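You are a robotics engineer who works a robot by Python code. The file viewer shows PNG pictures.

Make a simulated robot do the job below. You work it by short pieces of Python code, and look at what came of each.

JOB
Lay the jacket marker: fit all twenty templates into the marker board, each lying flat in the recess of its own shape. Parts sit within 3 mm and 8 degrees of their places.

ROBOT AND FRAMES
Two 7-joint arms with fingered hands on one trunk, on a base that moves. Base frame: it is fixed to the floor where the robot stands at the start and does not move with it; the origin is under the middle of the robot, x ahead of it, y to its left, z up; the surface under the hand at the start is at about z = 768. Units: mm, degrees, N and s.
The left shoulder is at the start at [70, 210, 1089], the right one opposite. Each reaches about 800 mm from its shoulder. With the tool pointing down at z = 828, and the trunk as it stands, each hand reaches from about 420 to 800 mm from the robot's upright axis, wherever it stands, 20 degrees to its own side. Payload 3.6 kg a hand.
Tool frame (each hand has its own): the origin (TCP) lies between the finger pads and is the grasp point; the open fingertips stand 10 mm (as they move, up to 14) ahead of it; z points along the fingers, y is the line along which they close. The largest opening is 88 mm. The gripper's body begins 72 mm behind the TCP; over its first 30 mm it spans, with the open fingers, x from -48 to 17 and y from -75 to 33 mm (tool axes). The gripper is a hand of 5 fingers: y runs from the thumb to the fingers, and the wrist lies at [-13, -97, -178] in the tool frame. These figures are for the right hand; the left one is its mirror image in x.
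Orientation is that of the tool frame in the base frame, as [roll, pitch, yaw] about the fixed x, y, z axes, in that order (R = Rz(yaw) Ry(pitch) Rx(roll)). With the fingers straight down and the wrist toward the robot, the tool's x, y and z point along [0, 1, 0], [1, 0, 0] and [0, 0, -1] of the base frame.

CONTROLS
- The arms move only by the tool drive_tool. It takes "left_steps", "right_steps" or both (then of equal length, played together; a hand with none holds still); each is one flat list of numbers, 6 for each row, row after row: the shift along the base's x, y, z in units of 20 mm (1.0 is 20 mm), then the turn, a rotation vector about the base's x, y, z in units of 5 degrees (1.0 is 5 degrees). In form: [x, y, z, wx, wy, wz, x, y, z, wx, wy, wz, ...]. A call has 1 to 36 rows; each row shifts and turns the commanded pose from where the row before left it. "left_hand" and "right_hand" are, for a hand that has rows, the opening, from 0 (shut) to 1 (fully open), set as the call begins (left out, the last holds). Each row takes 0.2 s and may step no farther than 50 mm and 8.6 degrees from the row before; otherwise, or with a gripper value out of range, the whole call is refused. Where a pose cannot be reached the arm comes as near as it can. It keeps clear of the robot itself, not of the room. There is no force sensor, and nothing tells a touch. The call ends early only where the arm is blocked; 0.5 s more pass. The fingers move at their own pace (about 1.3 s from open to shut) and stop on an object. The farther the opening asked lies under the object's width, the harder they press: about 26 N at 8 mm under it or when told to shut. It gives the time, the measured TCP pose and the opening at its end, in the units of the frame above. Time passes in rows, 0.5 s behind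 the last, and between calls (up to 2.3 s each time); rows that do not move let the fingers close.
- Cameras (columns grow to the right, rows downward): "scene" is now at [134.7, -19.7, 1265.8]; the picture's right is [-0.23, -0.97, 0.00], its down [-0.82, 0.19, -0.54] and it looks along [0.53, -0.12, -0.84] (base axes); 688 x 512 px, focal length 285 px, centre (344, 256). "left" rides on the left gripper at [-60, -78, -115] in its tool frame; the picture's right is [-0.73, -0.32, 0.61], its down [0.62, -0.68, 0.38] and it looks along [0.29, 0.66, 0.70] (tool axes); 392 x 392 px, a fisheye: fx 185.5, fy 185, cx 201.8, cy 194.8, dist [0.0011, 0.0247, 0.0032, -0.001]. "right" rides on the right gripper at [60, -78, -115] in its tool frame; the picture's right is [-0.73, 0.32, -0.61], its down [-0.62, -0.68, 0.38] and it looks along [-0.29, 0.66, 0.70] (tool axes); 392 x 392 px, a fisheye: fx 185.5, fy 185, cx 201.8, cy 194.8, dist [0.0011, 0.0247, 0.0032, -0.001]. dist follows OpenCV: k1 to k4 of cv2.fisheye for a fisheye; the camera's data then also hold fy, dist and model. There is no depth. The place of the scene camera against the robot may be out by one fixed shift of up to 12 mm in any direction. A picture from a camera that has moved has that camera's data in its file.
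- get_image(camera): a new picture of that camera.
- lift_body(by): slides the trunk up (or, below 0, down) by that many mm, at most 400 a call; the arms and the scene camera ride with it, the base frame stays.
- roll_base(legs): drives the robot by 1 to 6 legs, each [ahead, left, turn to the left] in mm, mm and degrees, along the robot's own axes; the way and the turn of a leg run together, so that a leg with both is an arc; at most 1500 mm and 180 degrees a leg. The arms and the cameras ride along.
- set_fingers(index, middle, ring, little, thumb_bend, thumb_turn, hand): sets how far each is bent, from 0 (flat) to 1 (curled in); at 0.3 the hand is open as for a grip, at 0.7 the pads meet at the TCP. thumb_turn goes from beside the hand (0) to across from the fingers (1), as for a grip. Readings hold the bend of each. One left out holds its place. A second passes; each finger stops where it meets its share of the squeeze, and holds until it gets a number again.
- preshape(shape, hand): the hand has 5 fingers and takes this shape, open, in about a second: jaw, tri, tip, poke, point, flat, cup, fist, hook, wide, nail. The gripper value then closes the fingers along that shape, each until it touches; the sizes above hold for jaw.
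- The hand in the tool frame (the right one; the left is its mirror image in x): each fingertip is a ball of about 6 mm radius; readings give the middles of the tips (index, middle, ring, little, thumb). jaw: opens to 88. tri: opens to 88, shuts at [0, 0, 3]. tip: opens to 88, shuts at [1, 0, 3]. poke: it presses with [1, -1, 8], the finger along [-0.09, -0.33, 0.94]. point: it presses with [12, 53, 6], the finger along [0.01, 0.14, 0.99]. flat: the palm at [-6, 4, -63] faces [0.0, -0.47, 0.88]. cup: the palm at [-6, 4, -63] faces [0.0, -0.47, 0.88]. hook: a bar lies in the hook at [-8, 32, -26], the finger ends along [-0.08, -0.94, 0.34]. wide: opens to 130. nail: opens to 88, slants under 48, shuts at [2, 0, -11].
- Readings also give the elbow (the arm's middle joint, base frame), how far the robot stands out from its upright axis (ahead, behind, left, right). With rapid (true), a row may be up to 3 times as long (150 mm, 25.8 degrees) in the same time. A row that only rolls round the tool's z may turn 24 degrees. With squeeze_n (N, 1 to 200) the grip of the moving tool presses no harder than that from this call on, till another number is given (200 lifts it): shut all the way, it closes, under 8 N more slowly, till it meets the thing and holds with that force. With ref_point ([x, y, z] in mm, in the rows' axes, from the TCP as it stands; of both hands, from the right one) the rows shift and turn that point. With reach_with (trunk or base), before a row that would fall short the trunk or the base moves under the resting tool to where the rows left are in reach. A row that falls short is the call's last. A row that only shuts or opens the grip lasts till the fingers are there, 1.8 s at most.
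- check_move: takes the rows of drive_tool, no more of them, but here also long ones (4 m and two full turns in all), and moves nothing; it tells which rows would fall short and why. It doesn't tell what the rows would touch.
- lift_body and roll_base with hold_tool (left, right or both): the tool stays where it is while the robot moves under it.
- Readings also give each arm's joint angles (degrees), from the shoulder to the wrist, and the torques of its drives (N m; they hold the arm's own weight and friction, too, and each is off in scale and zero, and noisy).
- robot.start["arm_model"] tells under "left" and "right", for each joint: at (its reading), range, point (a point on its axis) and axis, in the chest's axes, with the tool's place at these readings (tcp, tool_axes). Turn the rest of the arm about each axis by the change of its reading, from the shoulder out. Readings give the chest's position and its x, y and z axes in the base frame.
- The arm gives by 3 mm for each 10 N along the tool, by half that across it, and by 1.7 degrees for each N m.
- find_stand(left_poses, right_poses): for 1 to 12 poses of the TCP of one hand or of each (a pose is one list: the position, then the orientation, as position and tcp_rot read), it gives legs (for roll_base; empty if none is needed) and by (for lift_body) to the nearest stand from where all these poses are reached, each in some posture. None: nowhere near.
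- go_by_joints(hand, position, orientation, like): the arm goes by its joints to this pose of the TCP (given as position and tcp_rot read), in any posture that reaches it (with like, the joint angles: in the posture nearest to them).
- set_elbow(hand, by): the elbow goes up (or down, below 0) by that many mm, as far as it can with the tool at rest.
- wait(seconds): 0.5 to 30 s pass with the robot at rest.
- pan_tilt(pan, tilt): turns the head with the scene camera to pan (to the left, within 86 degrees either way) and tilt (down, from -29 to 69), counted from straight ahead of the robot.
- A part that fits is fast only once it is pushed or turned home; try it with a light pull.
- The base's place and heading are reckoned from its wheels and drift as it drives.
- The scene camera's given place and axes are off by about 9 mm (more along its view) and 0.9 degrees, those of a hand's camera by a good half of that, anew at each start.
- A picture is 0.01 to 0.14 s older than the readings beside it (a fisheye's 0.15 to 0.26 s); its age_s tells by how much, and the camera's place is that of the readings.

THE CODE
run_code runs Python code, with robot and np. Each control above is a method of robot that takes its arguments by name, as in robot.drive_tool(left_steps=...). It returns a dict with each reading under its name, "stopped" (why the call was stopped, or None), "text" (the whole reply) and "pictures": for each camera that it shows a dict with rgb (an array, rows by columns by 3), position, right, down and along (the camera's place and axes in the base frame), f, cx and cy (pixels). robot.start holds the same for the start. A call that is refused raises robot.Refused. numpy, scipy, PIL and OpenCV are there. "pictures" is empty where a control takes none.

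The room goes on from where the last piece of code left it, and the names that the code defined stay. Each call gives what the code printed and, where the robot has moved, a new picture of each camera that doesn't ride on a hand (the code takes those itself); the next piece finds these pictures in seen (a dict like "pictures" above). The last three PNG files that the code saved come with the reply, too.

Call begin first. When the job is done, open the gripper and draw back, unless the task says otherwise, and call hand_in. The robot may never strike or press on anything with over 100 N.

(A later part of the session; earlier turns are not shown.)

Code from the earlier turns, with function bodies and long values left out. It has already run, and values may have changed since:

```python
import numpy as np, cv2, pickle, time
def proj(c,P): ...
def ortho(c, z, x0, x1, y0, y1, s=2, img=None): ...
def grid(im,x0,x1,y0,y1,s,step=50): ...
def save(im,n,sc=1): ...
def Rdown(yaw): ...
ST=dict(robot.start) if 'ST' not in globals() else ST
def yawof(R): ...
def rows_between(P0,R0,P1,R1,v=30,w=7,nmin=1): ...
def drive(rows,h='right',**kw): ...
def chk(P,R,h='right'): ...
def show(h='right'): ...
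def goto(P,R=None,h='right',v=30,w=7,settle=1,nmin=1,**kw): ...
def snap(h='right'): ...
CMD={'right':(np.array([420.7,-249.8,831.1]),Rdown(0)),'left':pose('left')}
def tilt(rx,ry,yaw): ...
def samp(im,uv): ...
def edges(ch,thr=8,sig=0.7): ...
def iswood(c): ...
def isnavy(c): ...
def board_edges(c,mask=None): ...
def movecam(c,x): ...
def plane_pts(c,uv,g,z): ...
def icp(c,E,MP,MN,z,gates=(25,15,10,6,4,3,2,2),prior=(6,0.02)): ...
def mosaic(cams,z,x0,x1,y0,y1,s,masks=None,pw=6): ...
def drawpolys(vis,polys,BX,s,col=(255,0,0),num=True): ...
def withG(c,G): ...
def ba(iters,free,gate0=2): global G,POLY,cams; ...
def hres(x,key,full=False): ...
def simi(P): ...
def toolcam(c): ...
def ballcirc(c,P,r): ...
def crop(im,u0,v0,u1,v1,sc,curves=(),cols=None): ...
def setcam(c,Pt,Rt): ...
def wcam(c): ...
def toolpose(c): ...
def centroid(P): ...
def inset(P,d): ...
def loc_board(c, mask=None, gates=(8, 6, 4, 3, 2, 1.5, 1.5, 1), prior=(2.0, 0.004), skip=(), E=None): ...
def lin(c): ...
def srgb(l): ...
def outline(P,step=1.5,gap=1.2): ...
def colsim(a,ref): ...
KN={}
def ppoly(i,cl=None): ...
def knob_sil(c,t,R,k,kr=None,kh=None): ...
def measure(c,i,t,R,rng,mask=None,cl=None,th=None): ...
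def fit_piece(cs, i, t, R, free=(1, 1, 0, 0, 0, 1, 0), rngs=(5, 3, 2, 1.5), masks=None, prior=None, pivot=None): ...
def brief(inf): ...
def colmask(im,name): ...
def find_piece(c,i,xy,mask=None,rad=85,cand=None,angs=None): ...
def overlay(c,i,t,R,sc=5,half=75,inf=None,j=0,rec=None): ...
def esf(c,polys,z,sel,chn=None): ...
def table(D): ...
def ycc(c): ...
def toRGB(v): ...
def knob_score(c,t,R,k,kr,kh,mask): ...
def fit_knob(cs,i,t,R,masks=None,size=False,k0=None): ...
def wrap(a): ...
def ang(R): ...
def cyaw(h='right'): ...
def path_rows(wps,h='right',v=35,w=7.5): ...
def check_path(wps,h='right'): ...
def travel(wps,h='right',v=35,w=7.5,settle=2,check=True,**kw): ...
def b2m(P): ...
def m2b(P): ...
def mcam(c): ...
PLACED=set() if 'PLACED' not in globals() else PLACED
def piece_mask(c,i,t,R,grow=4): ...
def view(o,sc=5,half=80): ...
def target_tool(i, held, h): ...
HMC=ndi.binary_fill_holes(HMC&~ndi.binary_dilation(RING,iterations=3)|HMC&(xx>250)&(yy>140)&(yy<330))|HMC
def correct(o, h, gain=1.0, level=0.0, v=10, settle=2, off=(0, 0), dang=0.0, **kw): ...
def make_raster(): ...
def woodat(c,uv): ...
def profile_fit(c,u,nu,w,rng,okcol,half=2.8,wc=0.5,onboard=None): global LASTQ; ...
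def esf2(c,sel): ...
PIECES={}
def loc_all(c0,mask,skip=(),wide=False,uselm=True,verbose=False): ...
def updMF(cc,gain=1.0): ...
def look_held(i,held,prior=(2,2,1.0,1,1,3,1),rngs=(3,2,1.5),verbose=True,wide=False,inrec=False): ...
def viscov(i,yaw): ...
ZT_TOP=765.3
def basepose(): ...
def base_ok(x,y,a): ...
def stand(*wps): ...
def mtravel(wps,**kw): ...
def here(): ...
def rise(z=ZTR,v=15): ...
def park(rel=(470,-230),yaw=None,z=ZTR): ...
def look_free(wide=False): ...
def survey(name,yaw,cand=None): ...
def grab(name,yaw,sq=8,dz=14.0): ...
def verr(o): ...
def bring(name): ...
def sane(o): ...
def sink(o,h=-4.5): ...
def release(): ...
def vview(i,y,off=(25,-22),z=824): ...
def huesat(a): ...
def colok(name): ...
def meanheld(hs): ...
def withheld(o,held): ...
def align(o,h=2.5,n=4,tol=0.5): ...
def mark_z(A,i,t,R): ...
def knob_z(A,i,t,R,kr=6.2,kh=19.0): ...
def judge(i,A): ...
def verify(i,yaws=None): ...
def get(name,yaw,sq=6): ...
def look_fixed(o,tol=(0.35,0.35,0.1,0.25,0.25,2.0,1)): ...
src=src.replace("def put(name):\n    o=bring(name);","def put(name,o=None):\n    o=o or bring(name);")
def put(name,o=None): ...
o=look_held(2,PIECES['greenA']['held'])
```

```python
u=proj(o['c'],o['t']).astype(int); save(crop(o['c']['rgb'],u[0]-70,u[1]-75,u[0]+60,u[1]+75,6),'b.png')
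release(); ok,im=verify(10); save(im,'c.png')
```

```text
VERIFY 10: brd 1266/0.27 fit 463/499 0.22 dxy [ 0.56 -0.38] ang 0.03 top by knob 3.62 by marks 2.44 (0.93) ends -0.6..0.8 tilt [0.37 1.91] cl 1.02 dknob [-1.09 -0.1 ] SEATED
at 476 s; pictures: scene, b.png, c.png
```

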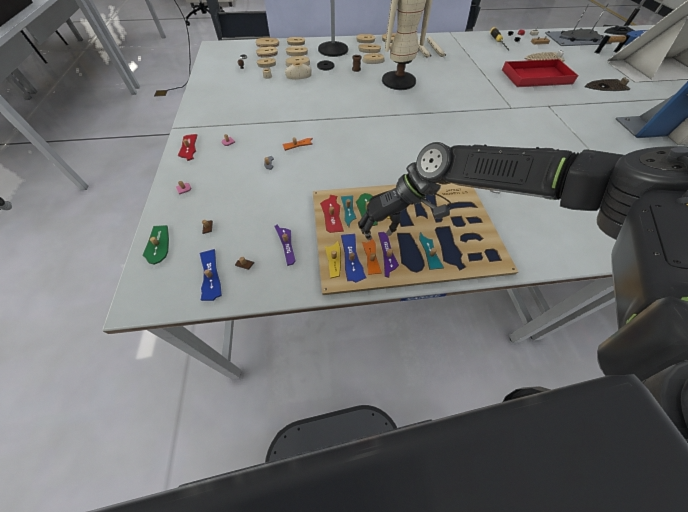

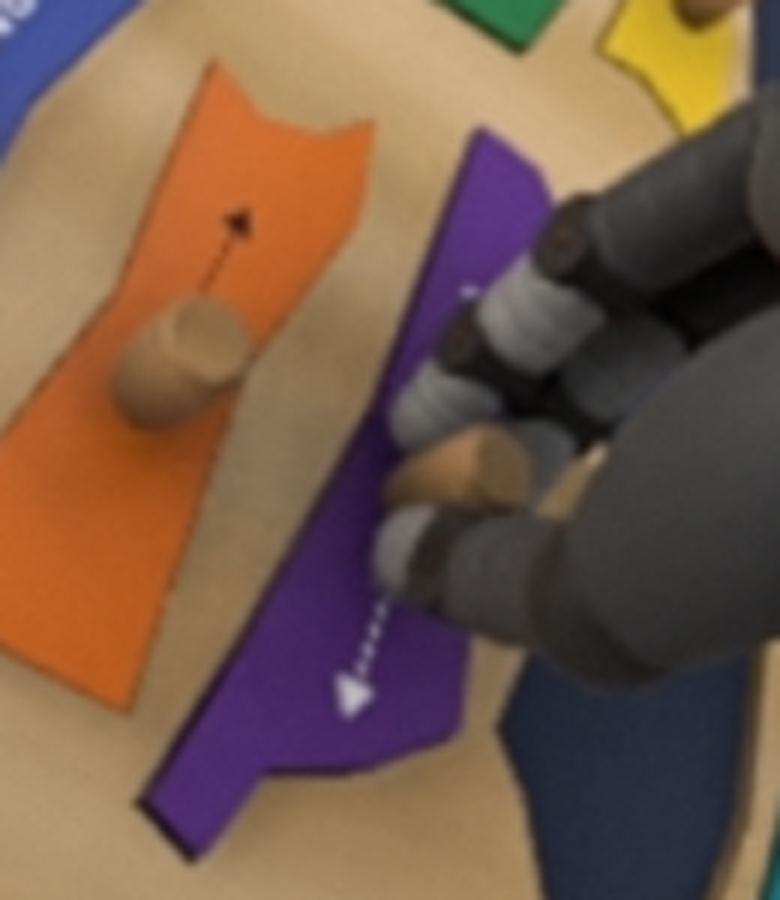

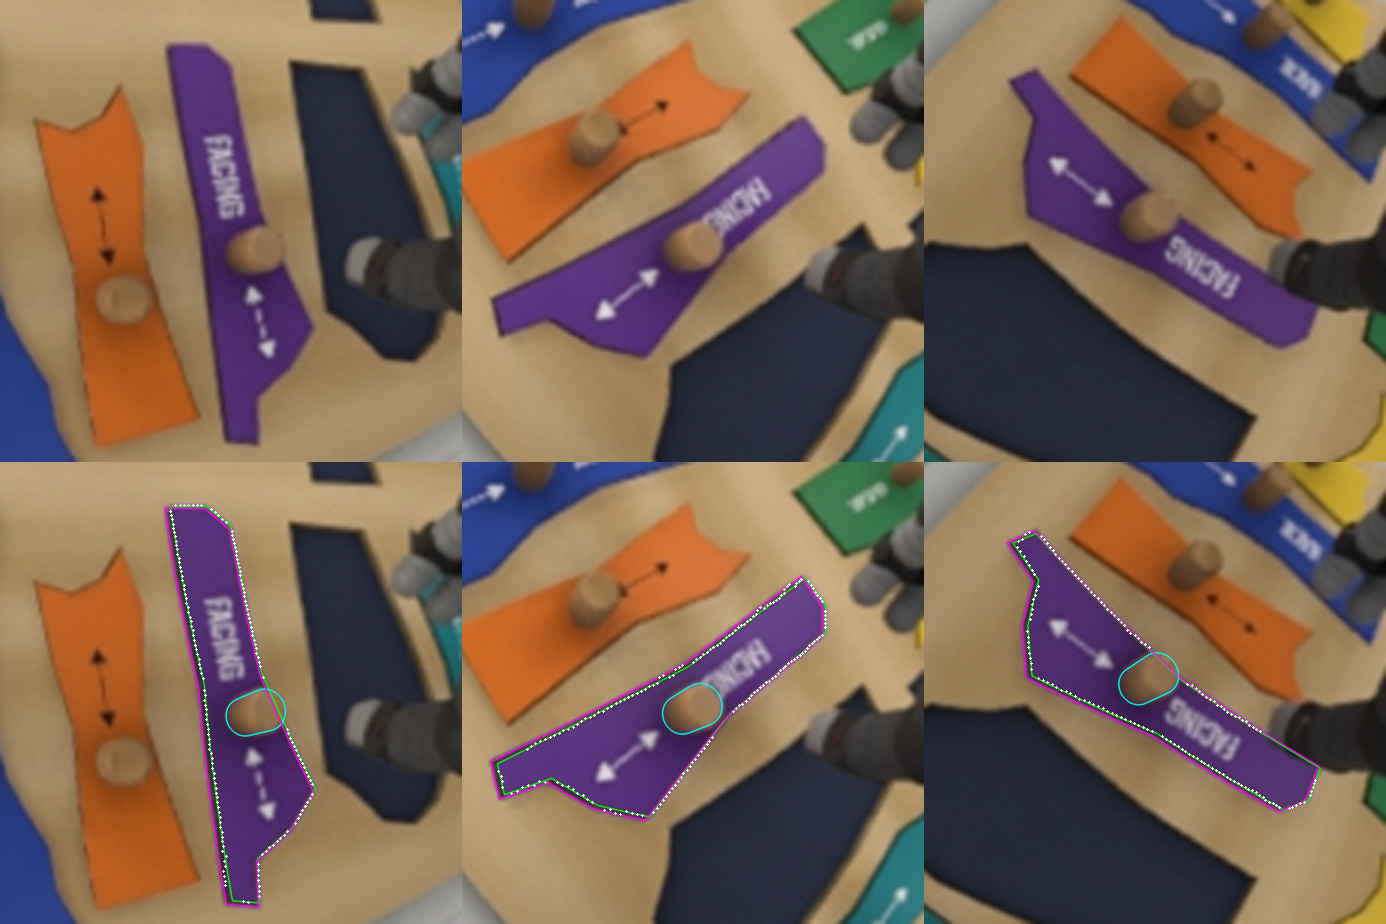

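```python
src=open('lib13.py').read().replace("def look_held(i,held,prior=(2,2,1.0,1,1,3,1)","def look_held(i,held,prior=(0.8,0.8,0.15,0.6,0.6,3,1)"); open('lib13.py','w').write(src); exec(src)
src=open('lib14.py').read().replace("prior=(2,2,1,1.5,1.5,6,1),rngs=(6,4,2,1.5)","prior=(1,1,0.15,0.7,0.7,6,1),rngs=(6,4,2,1.5)").replace("prior=(2,2,1.2,1.5,1.5,5,1),rngs=(5,3,2,1.5),pivot=Pt","prior=(2,2,0.4,1.2,1.2,5,1),rngs=(5,3,2,1.5),pivot=Pt")
open('lib14.py','w').write(src); exec(src); exec(open('lib16.py').read()); exec(open('lib18.py').read())
park(yaw=0); stand((-30,550))
get('greenB',-12)
park(yaw=0); stand((-145,-30)); put('greenB')
```

```text
base [-33.2 552.4   0. ]
board 0 9 False [0. 0. 0. 0. 0. 0.]
greenB [(11, 1.0, 181, 0.14, array([496.94, 361.47, 765.52]), 3.0)]
cl 0.12
knob [0.79 0.03]
pre 150 150 0.12 [495.64 362.22 765.2 ] 3.2 knob [ 0.62 -0.38] cl 0.37
held 124 125 0.17 tilt [-0.54  0.96] knob [-1.88  3.31 11.72] rel 14.9 w 2.2
base [-147.5  -45.9   -0.2]
place at [ 332.24 -247.9   797.81] -14.891316721821061
t499.2 brd 1160/0.28 tool-cmd [-0.59 -1.07  0.64] | pc 71/126 0.31 dxy [1.12 7.09] bot 50.00 ang 0.89 tilt [-0.5   1.47] knob [-0.48  2.34 11.69] rel 15.4
t500.6 brd 1441/0.3 tool-cmd [ 0.13 -0.32  0.28] | pc 94/124 0.27 dxy [ 0.8  -1.31] bot 8.70 ang -3.54 tilt [0. 2.] knob [-1.06  2.8  11.62] rel 12.0
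t501.2 brd 1444/0.28 tool-cmd [ 0.49 -0.66 -0.4 ] | pc 92/126 0.37 dxy [-0.29  0.44] bot 6.89 ang 0.81 tilt [0.15 2.25] knob [-0.64  2.86 11.54] rel 13.2
t501.9 brd 1417/0.34 tool-cmd [ 0.67 -0.39 -0.17] | pc 95/125 0.23 dxy [0.54 0.02] bot 2.86 ang 1.72 tilt [0.01 1.71] knob [-1.27  3.11 11.5 ] rel 14.2
t502.8 brd 1393/0.34 tool-cmd [ 0.58 -0.46 -0.8 ] | pc 95/125 0.28 dxy [ 0.2 -0.4] bot 1.82 ang 1.20 tilt [0.07 1.76] knob [-1.17  3.13 11.47] rel 14.8
t503.4 brd 1410/0.3 tool-cmd [-0.43 -0.04 -0.83] | pc 100/125 0.31 dxy [-0.22  0.7 ] bot 2.55 ang 0.65 tilt [0.36 1.92] knob [-1.36  3.22 11.39] rel 15.0
t504.1 brd 1407/0.31 tool-cmd [-0.48  0.54 -1.23] | pc 99/125 0.29 dxy [-0.46  0.42] bot 2.09 ang 0.01 tilt [0.61 2.13] knob [-1.38  3.35 11.33] rel 15.0
vertex error 0.57
t505.4 brd 1448/0.28 tool-cmd [0.39 0.43 0.01] | pc 121/125 0.21 dxy [-0.37 -0.08] bot -2.11 ang 0.06 tilt [-0.64 -0.84] knob [-1.79  2.15 10.07] rel 15.0
VERIFY 11: brd 1274/0.29 fit 467/509 0.22 dxy [ 0.21 -0.18] ang -0.55 top by knob 3.43 by marks 2.58 (0.93) ends -0.5..0.6 tilt [0.27 1.  ] cl 0.91 dknob [-0.97  0.02] SEATED
at 518 s; pictures: scene, a.png, b.png, c.png
```

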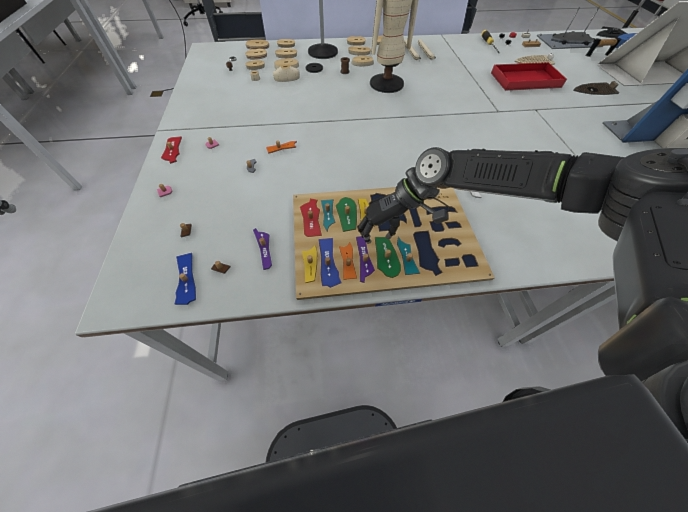

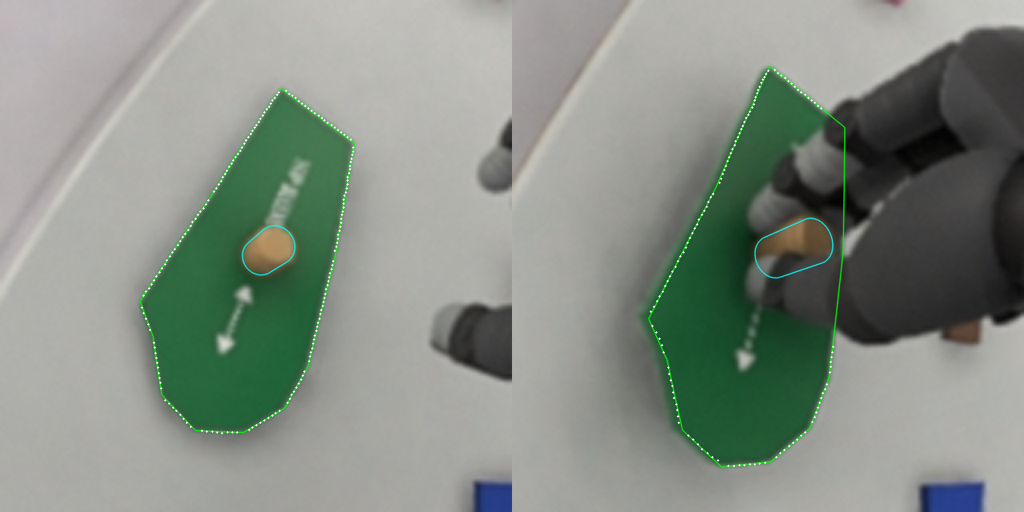

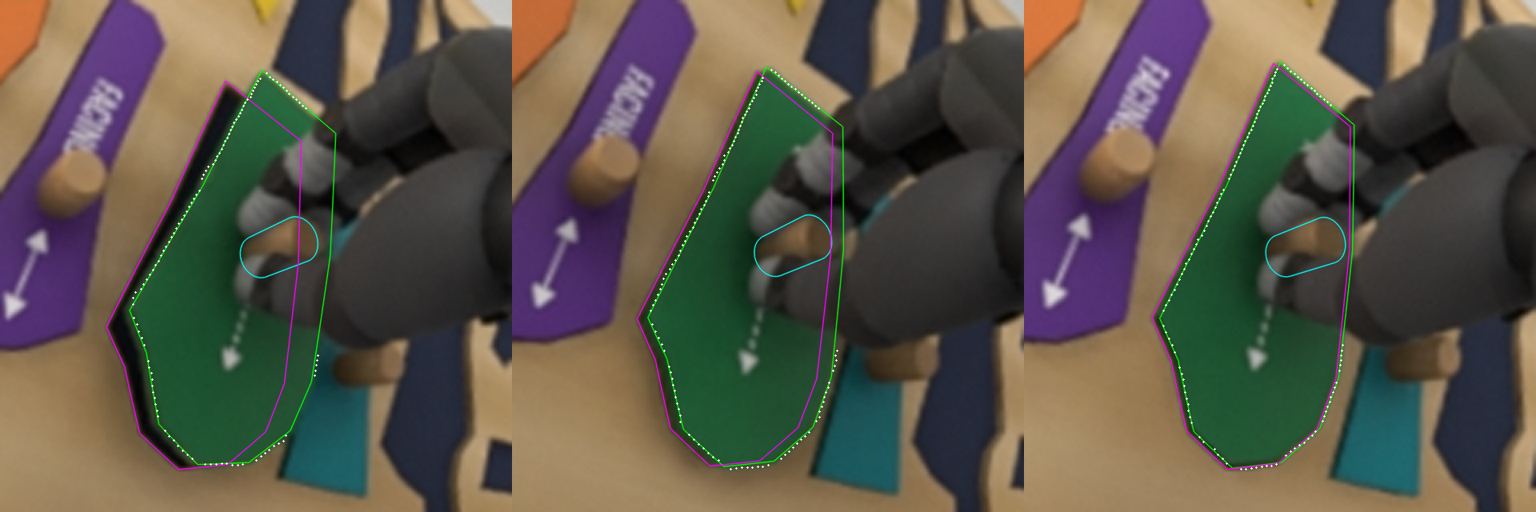

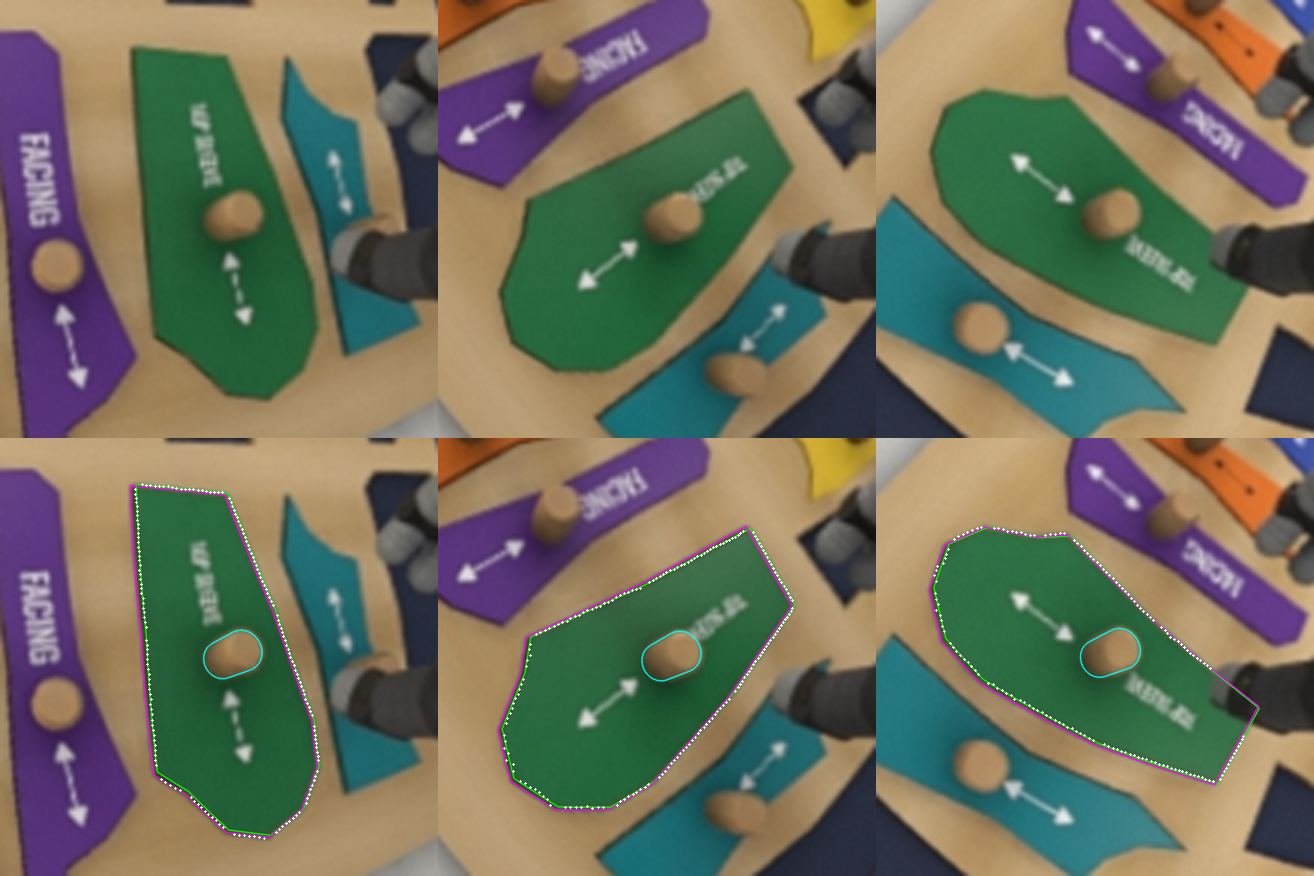

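```python
park(yaw=0); stand((-120,500))
get('blueB',-60)
park(yaw=40); stand((-60,0),(40,-90)); put('blueB')
```

```text
base [-120.5  508.5    0.2]
board 0 9 False [0. 0. 0. 0. 0. 0.]
blueB [(4, 0.96, 210, 0.19, array([377.66, 234.85, 765.71]), -168.6)]
cl 0.27
knob [3.96 1.35]
pre 173 173 0.1 [376.81 235.54 765.27] -167.9 knob [4.38 1.16] cl 0.46
held 162 164 0.21 tilt [ 1.5  -0.46] knob [-0.41  1.74 12.85] rel -108.8 w 1.4
base [ 37.8 -91.6   0.3]
place at [ 488.08 -278.45  799.01] 108.77064360493054
t547.9 brd 949/0.12 tool-cmd [-0.2   1.37  0.91] | pc 123/163 0.26 dxy [-2.87 -0.18] bot 48.87 ang 0.09 tilt [-2.58  1.16] knob [-0.87  1.08 13.04] rel -108.8
t549.3 brd 970/0.14 tool-cmd [-0.49  0.54  0.94] | pc 145/164 0.31 dxy [ 1.28 -0.19] bot 8.79 ang 0.83 tilt [-4.3   1.18] knob [-1.35  0.37 13.15] rel -108.1
t550.2 brd 1546/0.25 tool-cmd [0.11 1.08 0.76] | pc 152/164 0.27 dxy [-0.66  0.36] bot 7.10 ang -0.25 tilt [-2.36 -0.94] knob [-1.41  0.49 13.27] rel -108.3
t551.4 brd 907/0.14 tool-cmd [-0.75  1.04 -0.09] | pc 162/164 0.22 dxy [-1.25  0.15] bot 1.80 ang 0.32 tilt [-1.71  0.22] knob [-0.72  1.01 13.26] rel -108.1
t552.1 brd 903/0.15 tool-cmd [-1.4   1.58  0.43] | pc 156/164 0.27 dxy [-1.73  0.01] bot 2.99 ang -0.35 tilt [-1.13  0.23] knob [ 0.04  1.53 13.31] rel -108.3
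t552.9 brd 909/0.14 tool-cmd [-0.7   0.49  0.8 ] | pc 163/164 0.21 dxy [-0.89 -0.56] bot 2.92 ang -0.16 tilt [-0.93  0.13] knob [-0.05  1.6  13.29] rel -108.1
t553.5 brd 911/0.13 tool-cmd [-0.68  1.14  0.17] | pc 163/163 0.18 dxy [-0.46 -0.14] bot 1.93 ang -0.24 tilt [-0.64  0.45] knob [-0.12  1.59 13.29] rel -108.6
vertex error 0.68
t555.3 brd 918/0.15 tool-cmd [-0.99  0.3   1.18] | pc 159/163 0.2 dxy [-0.13  0.61] bot -2.59 ang -0.21 tilt [-0.11  0.95] knob [ 0.36  1.79 12.67] rel -108.6
VERIFY 4: brd 1070/0.3 fit 551/588 0.26 dxy [0.72 0.24] ang -0.01 top by knob 2.50 by marks 2.66 (0.93) ends -0.6..0.6 tilt [ 0.35 -0.41] cl 1.18 dknob [-0.05  0.07] SEATED
at 567 s; pictures: scene, a.png, b.png, c.png
```

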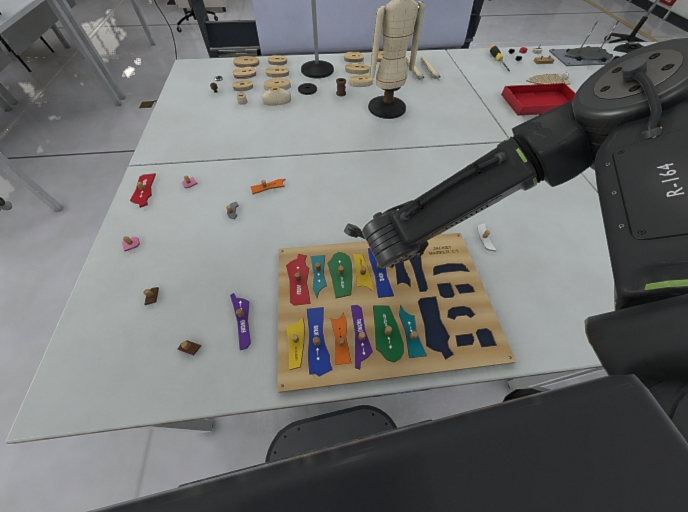

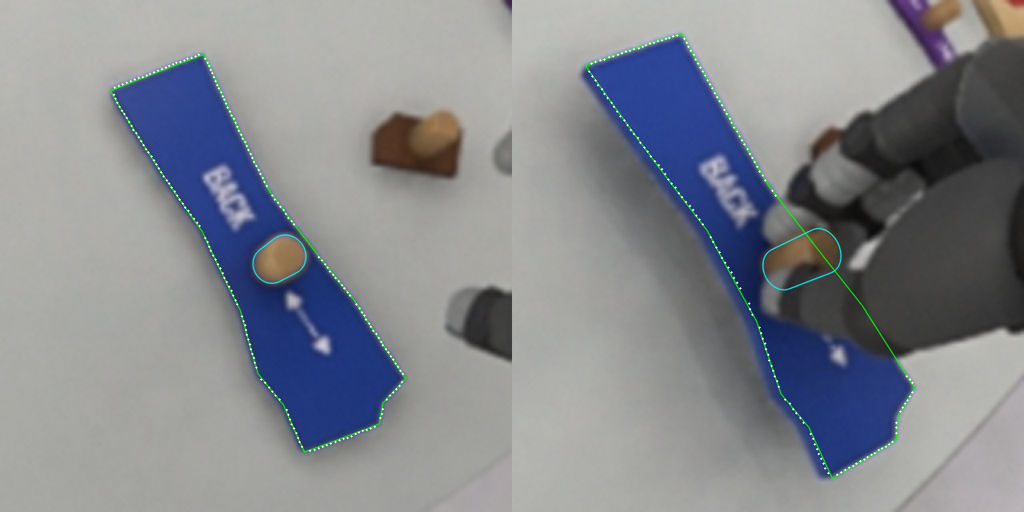

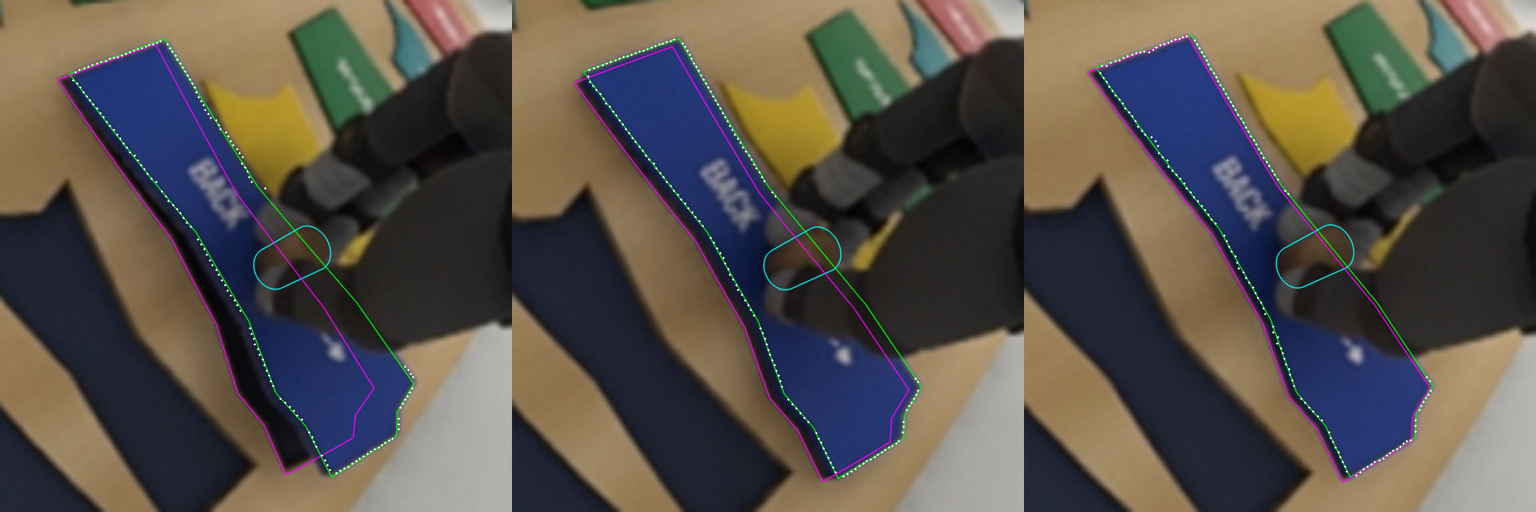

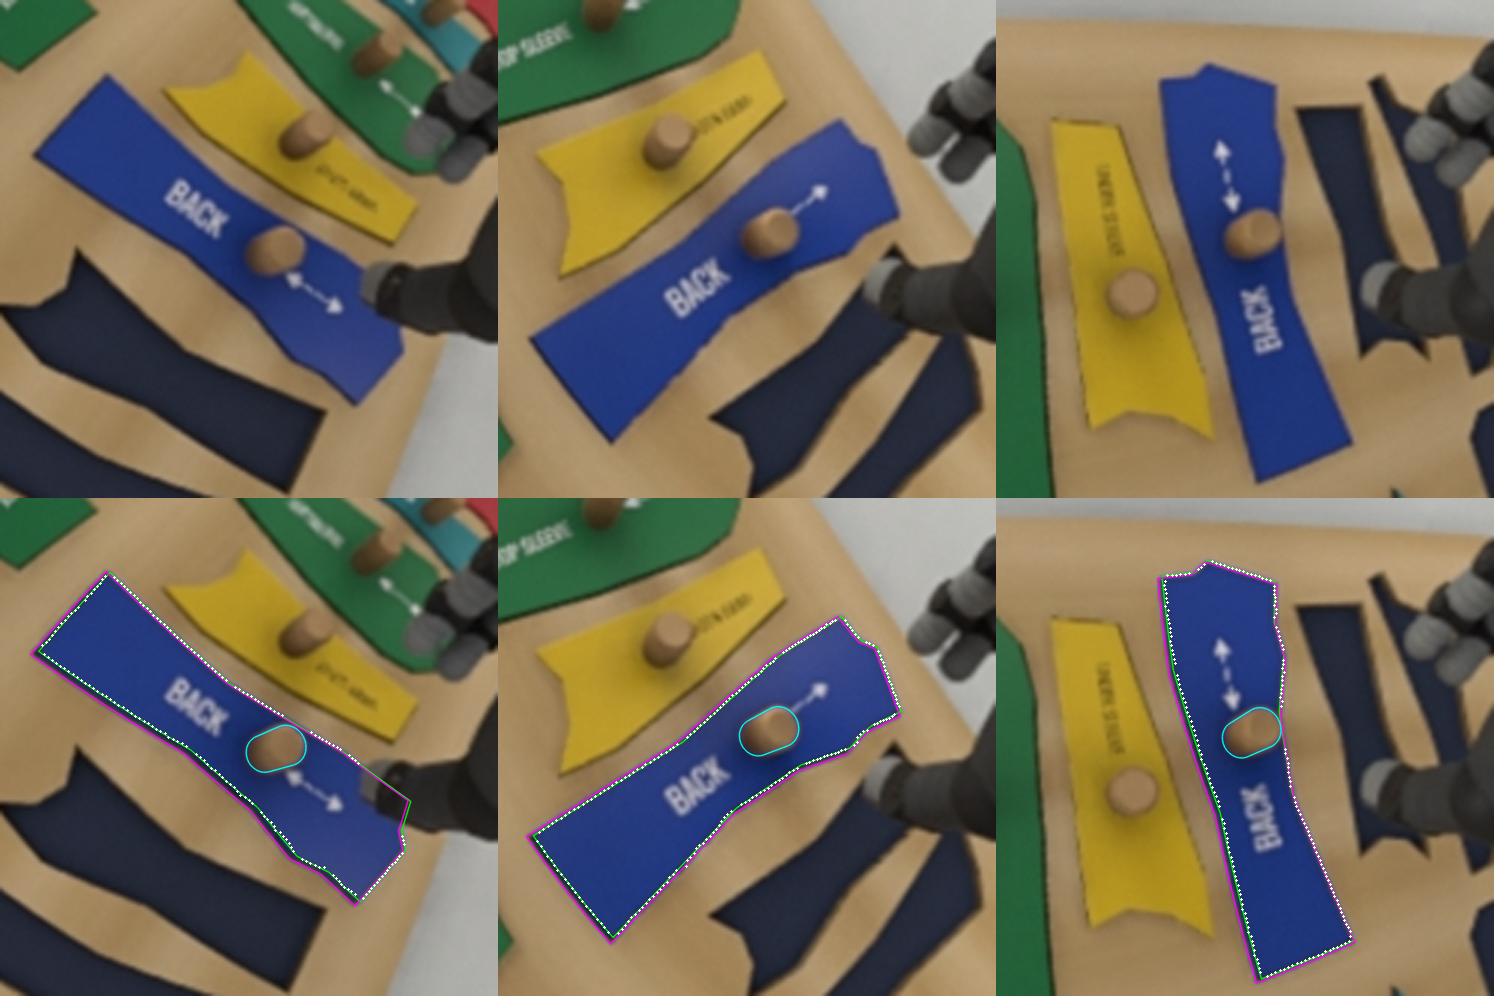

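```python
park(yaw=0); stand((150,0,20))
get('orangeB',22)
park(yaw=30); stand((30,-130,0)); put('orangeB')
```

```text
base [153.5   2.6  19.7]
board 0 9 False [0. 0. 0. 0. 0. 0.]
orangeB [(5, 0.92, 160, 0.11, array([827.86, -34.5 , 765.2 ]), 104.3)]
cl 0.51
knob [ 8.6  -0.85]
pre 101 102 0.12 [827.14 -34.63 765.13] 104.4 knob [ 8.67 -0.69] cl 0.55
held 98 105 0.22 tilt [-0.85 -0.18] knob [-0.2   0.24 11.64] rel 81.2 w 4.7
base [  27.3 -132.5    0.2]
place at [ 490.65 -326.74  797.71] -81.20779140469355
t595.1 brd 772/0.33 tool-cmd [-0.91  0.75  0.4 ] | pc 0/1 9 dxy [-0.46  1.19] bot 49.58 ang -0.29 tilt [-0.01  1.02] knob [-0.2   0.24 11.64] rel 81.2
t597.8 brd 763/0.35 tool-cmd [-0.5   0.17  0.2 ] | pc 0/1 9 dxy [-0.5   0.08] bot 8.20 ang 0.11 tilt [0.11 1.16] knob [-0.2   0.24 11.64] rel 81.2
Traceback (most recent call last):
  File "code61", line 4, in <module>
    park(yaw=30); stand((30,-130,0)); put('orangeB')
                                      ~~~^^^^^^^^^^^
RuntimeError: poor fit while holding
at 599 s; pictures: scene, a.png, err.png
```

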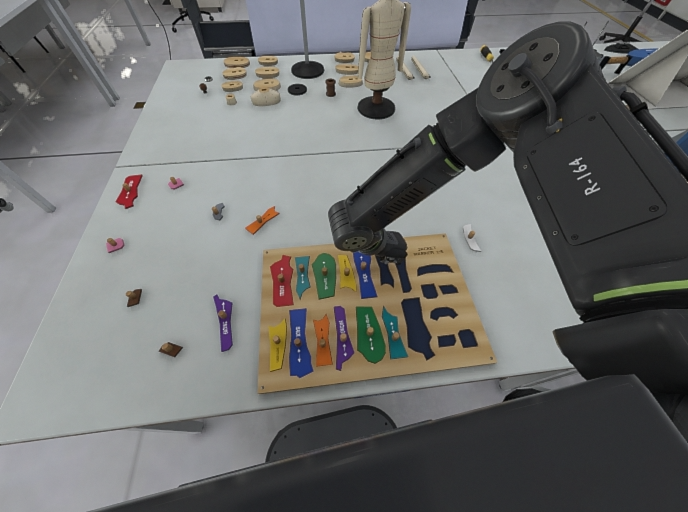

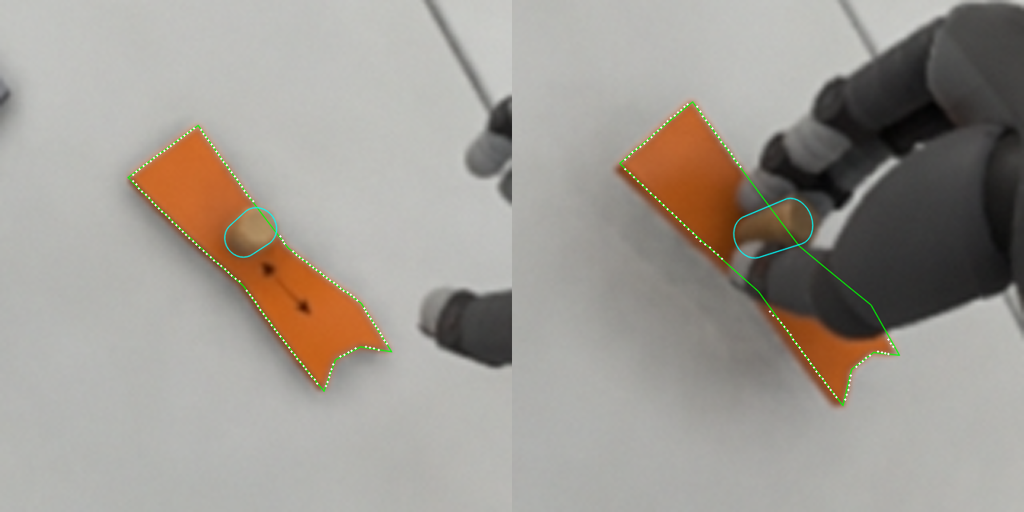

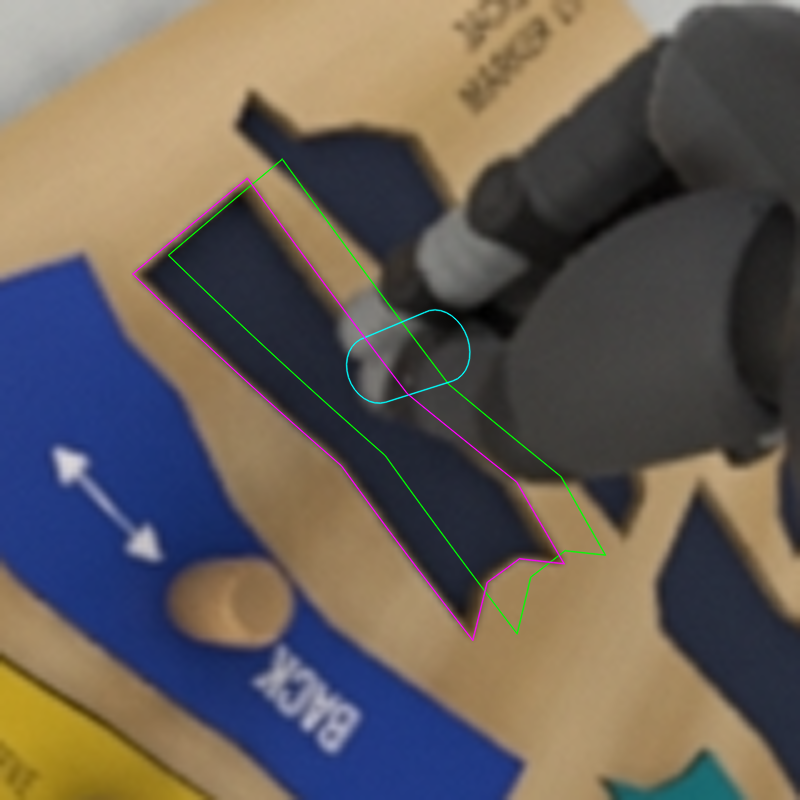

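```python
print(ST['right_gripper_width'],ST['right_fingertips'])
rise(); park(yaw=0); drive([[0]*6],right_hand=0.4)
def scenecam():
    sc=snap('scene'); c0=mcam(sc); c0=movecam(c0,np.r_[-4.7,-3.8,5.8,np.radians([-.74,-.14,.56])])
    scc,bi=loc_board(c0,None,gates=(6,4,3,2,1.5,1),prior=(4,0.005),skip=PLACED); print(bi); return scc
scc=scenecam()
save(grid(ortho(scc,765,180,1000,-650,450,1.4),180,1000,-650,450,1.4),'a.png')
print(find_piece(scc,5,(665,-35)))
```

```text
0.2 [[8.4, 0.6, 2.7], [-6.6, 2.0, 3.4], [-20.8, -4.5, -53.0], [-30.9, -4.2, -59.0], [0.0, -4.3, 1.9]]
{'n': 510, 'sd': 0.09, 'x': array([-0.42,  0.24, -0.03, -0.01, -0.01, -0.06])}
[(5, 1541.0, -45, 690, -49, np.float32(0.5877193))]
at 607 s; pictures: scene, a.png
```

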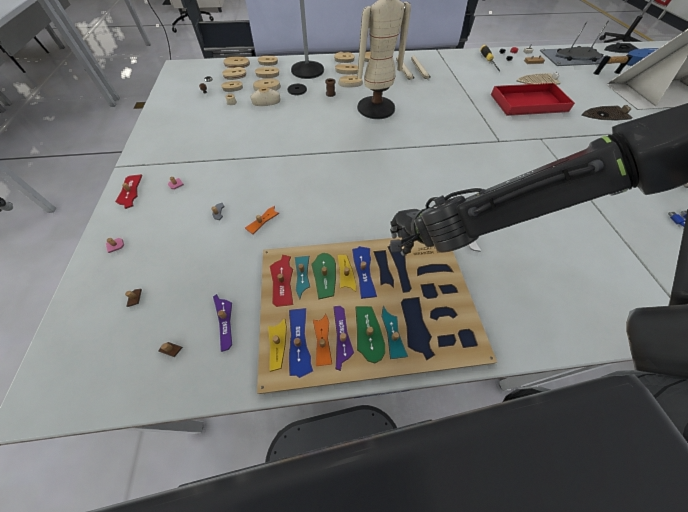

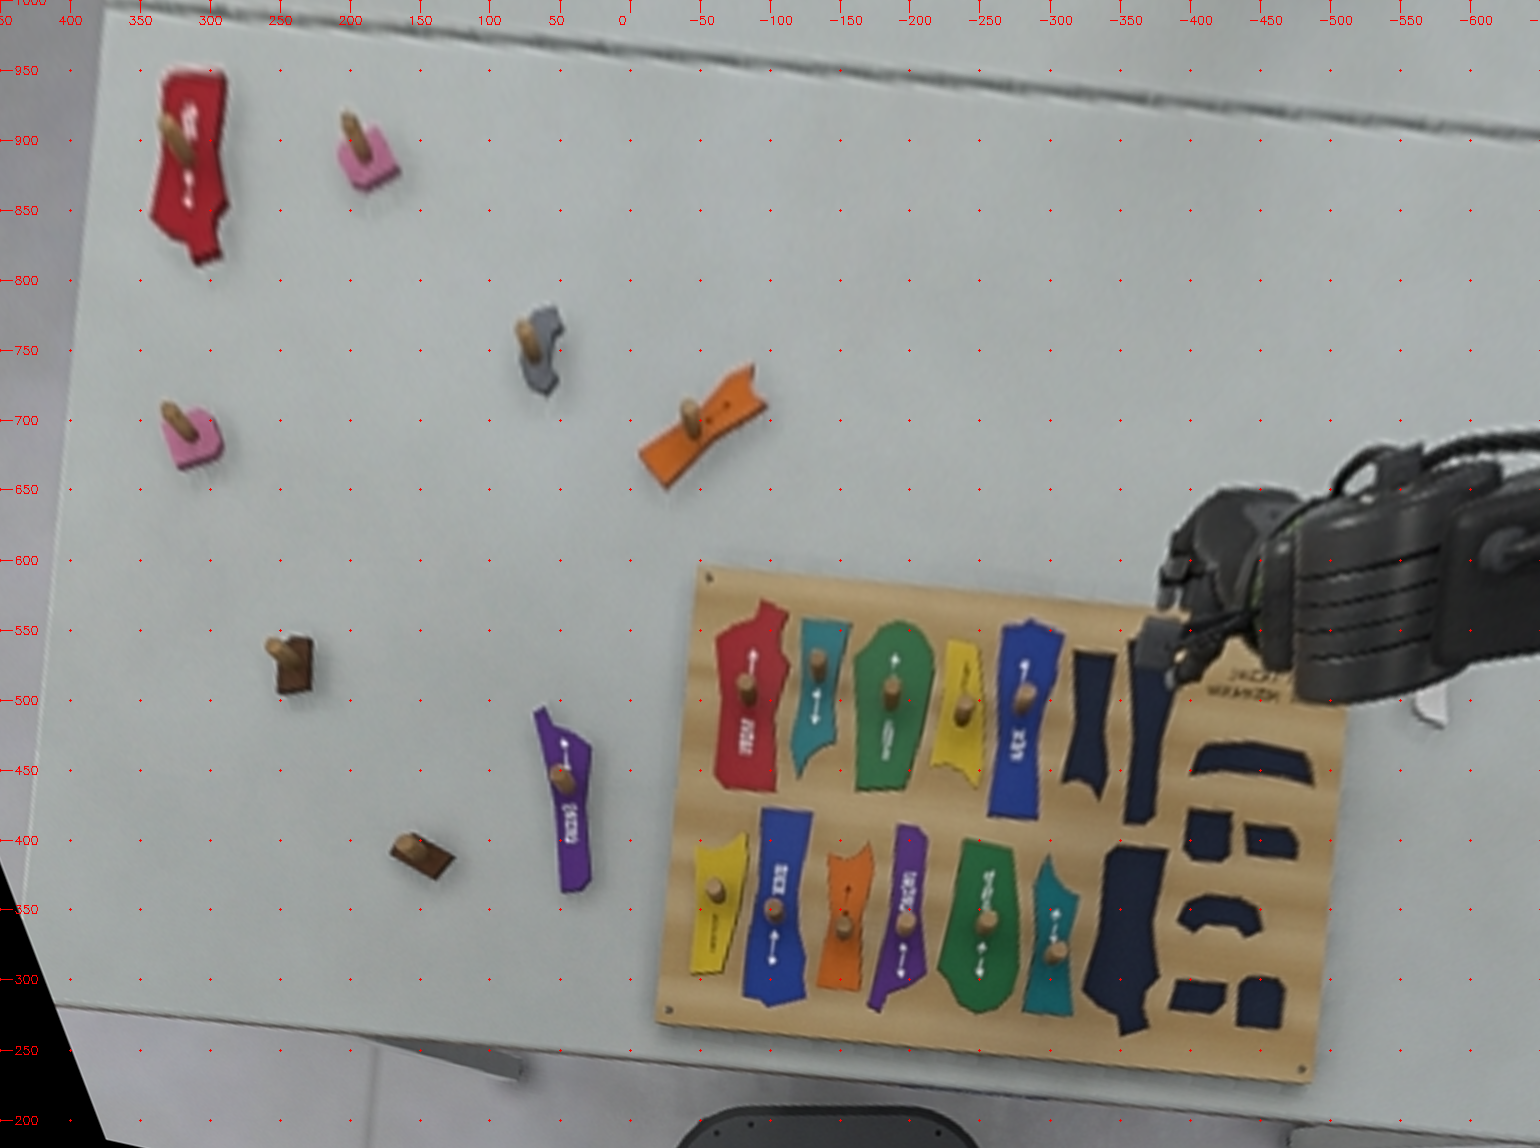

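```python
lib19=r'''
def still_held(name):
    p=PIECES[name]; i=p['i']; c=snap(); c0=mcam(c); c0['layers']=False; Pt,Rt=toolpose(c0); h=p['held']
    t,R,inf=fit_piece([c0],i,Pt+Rt@h[0],Rt@h[1],free=(1,1,1,1,1,1,0),masks=HMC,prior=(1,1,0.3,1,1,6,1),rngs=(6,3,1.5),pivot=Pt)
    print('grip',inf['n'],inf['of'],inf['sd'],'knob',Rt.T@(t+R@np.r_[KN[i],0]-Pt),'rel',round(ang(Rdown(0)@Rt.T@R),1),'tilt',R[:2,2]*57.3,'w',ST['right_gripper_width'],ST['right_bend'])
    if inf['n']<0.3*inf['of']: save(overlay(c0,i,t,R,5,80,inf),'err.png'); raise RuntimeError('grip in doubt')
    if inf['n']>0.8*inf['of']: p['held']=(Rt.T@(t-Pt),Rt.T@R)
def get(name,yaw,sq=10,place=None):
    im1=survey(name,yaw); p=PIECES[name]
    if p['q']<0.7: save(im1,'a.png'); raise RuntimeError('unsure match')
    if place is not None:
        y=wrap(place+p['a']-20)+20
        if abs(y-yaw)>25: save(im1,'a.png'); raise RuntimeError(f'turn differs: pick at {y}')
        yaw=y
    im2=grab(name,yaw,sq=sq); save(np.hstack([im1,im2]),'a.png',0.8)
def carry(name,*stands,yaw=0):
    park(yaw=yaw,z=826); still_held(name); stand(*stands); still_held(name)
'''
open('lib19.py','w').write(lib19); exec(lib19)
ZTR=828
PIECES['orangeB']['t']=np.array([695,-52,ZT_TOP])
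park(yaw=40); stand((150,0,20))
get('orangeB',105,place=-22)
carry('orangeB',(10,-120,0)); put('orangeB')
```

```text
base [153.2   5.4  19.6]
board 97 0.19 False [-2.54 -2.91  0.83 -0.12  0.12  0.15]
orangeB [(5, 0.99, 151, 0.11, array([698.21, -47.55, 765.29]), 134.4)]
cl 0.57
knob [ 8.86 -0.87]
pre 131 132 0.11 [697.19 -47.77 765.4 ] 134.2 knob [ 8.58 -0.82] cl 0.47
held 110 117 0.21 tilt [-1.79 -0.43] knob [ 0.85  0.56 11.57] rel 25.2 w 4.2
grip 114 117 0.18 knob [ 1.72  0.3  11.47] rel 21.2 tilt [-0.23  2.96] w 4.2 [0.67, 0.71, 1.0, 1.0, 0.66, 1.0]
base [  10.6 -121.6   -0.3]
grip 103 119 0.27 knob [ 2.14  0.04 11.15] rel 23.5 tilt [0.6  4.14] w 4.1 [0.67, 0.71, 1.0, 1.0, 0.66, 1.0]
place at [ 489.68 -329.03  797.  ] -23.531538676257316
t632.4 brd 1069/0.29 tool-cmd [-0.03  0.83  0.01] | pc 103/119 0.28 dxy [-1.59 -0.76] bot 39.97 ang 5.15 tilt [0.39 4.01] knob [ 1.6   0.28 11.01] rel 28.3
t633.6 brd 840/0.31 tool-cmd [-0.29 -0.41 -0.27] | pc 115/119 0.23 dxy [0.18 0.34] bot 7.87 ang -0.65 tilt [1.51 4.77] knob [ 1.85  0.28 10.97] rel 27.2
t634.2 brd 864/0.27 tool-cmd [ 0.59 -0.93 -0.38] | pc 115/119 0.21 dxy [ 0.08 -0.18] bot 7.42 ang -0.61 tilt [1.3  2.83] knob [ 1.89  0.3  10.94] rel 27.0
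t635.1 brd 807/0.3 tool-cmd [-0.27 -0.41 -0.43] | pc 110/119 0.21 dxy [ 0.04 -0.24] bot 2.49 ang 0.47 tilt [0.62 2.05] knob [ 1.88  0.36 10.92] rel 27.4
t635.7 brd 853/0.25 tool-cmd [-1.11 -0.2  -0.61] | pc 110/120 0.23 dxy [-0.61 -0.01] bot 2.10 ang 1.89 tilt [0.86 2.14] knob [ 1.61  0.26 10.88] rel 28.9
t636.4 brd 847/0.28 tool-cmd [-0.53 -1.53 -0.37] | pc 115/120 0.22 dxy [-0.03 -0.28] bot 2.73 ang 0.55 tilt [0.97 2.18] knob [ 1.62  0.23 10.86] rel 28.9
t637.1 brd 832/0.3 tool-cmd [ 0.33 -0.62 -0.76] | pc 105/119 0.23 dxy [0.14 0.73] bot 2.05 ang -0.02 tilt [1.05 2.06] knob [ 1.81  0.24 10.88] rel 28.8
vertex error 0.59
t638.6 brd 760/0.27 tool-cmd [-0.55 -0.63  0.64] | pc 119/120 0.16 dxy [0.48 0.22] bot -2.70 ang 0.00 tilt [-0.41  0.77] knob [ 1.39  0.83 10.35] rel 29.0
VERIFY 5: brd 969/0.35 fit 433/439 0.23 dxy [0.52 0.07] ang -0.03 top by knob 3.59 by marks 2.71 (0.93) ends -0.4..0.4 tilt [0.37 0.55] cl 0.81 dknob [-0.86  0.3 ] SEATED
at 651 s; pictures: scene, a.png, b.png, c.png
```

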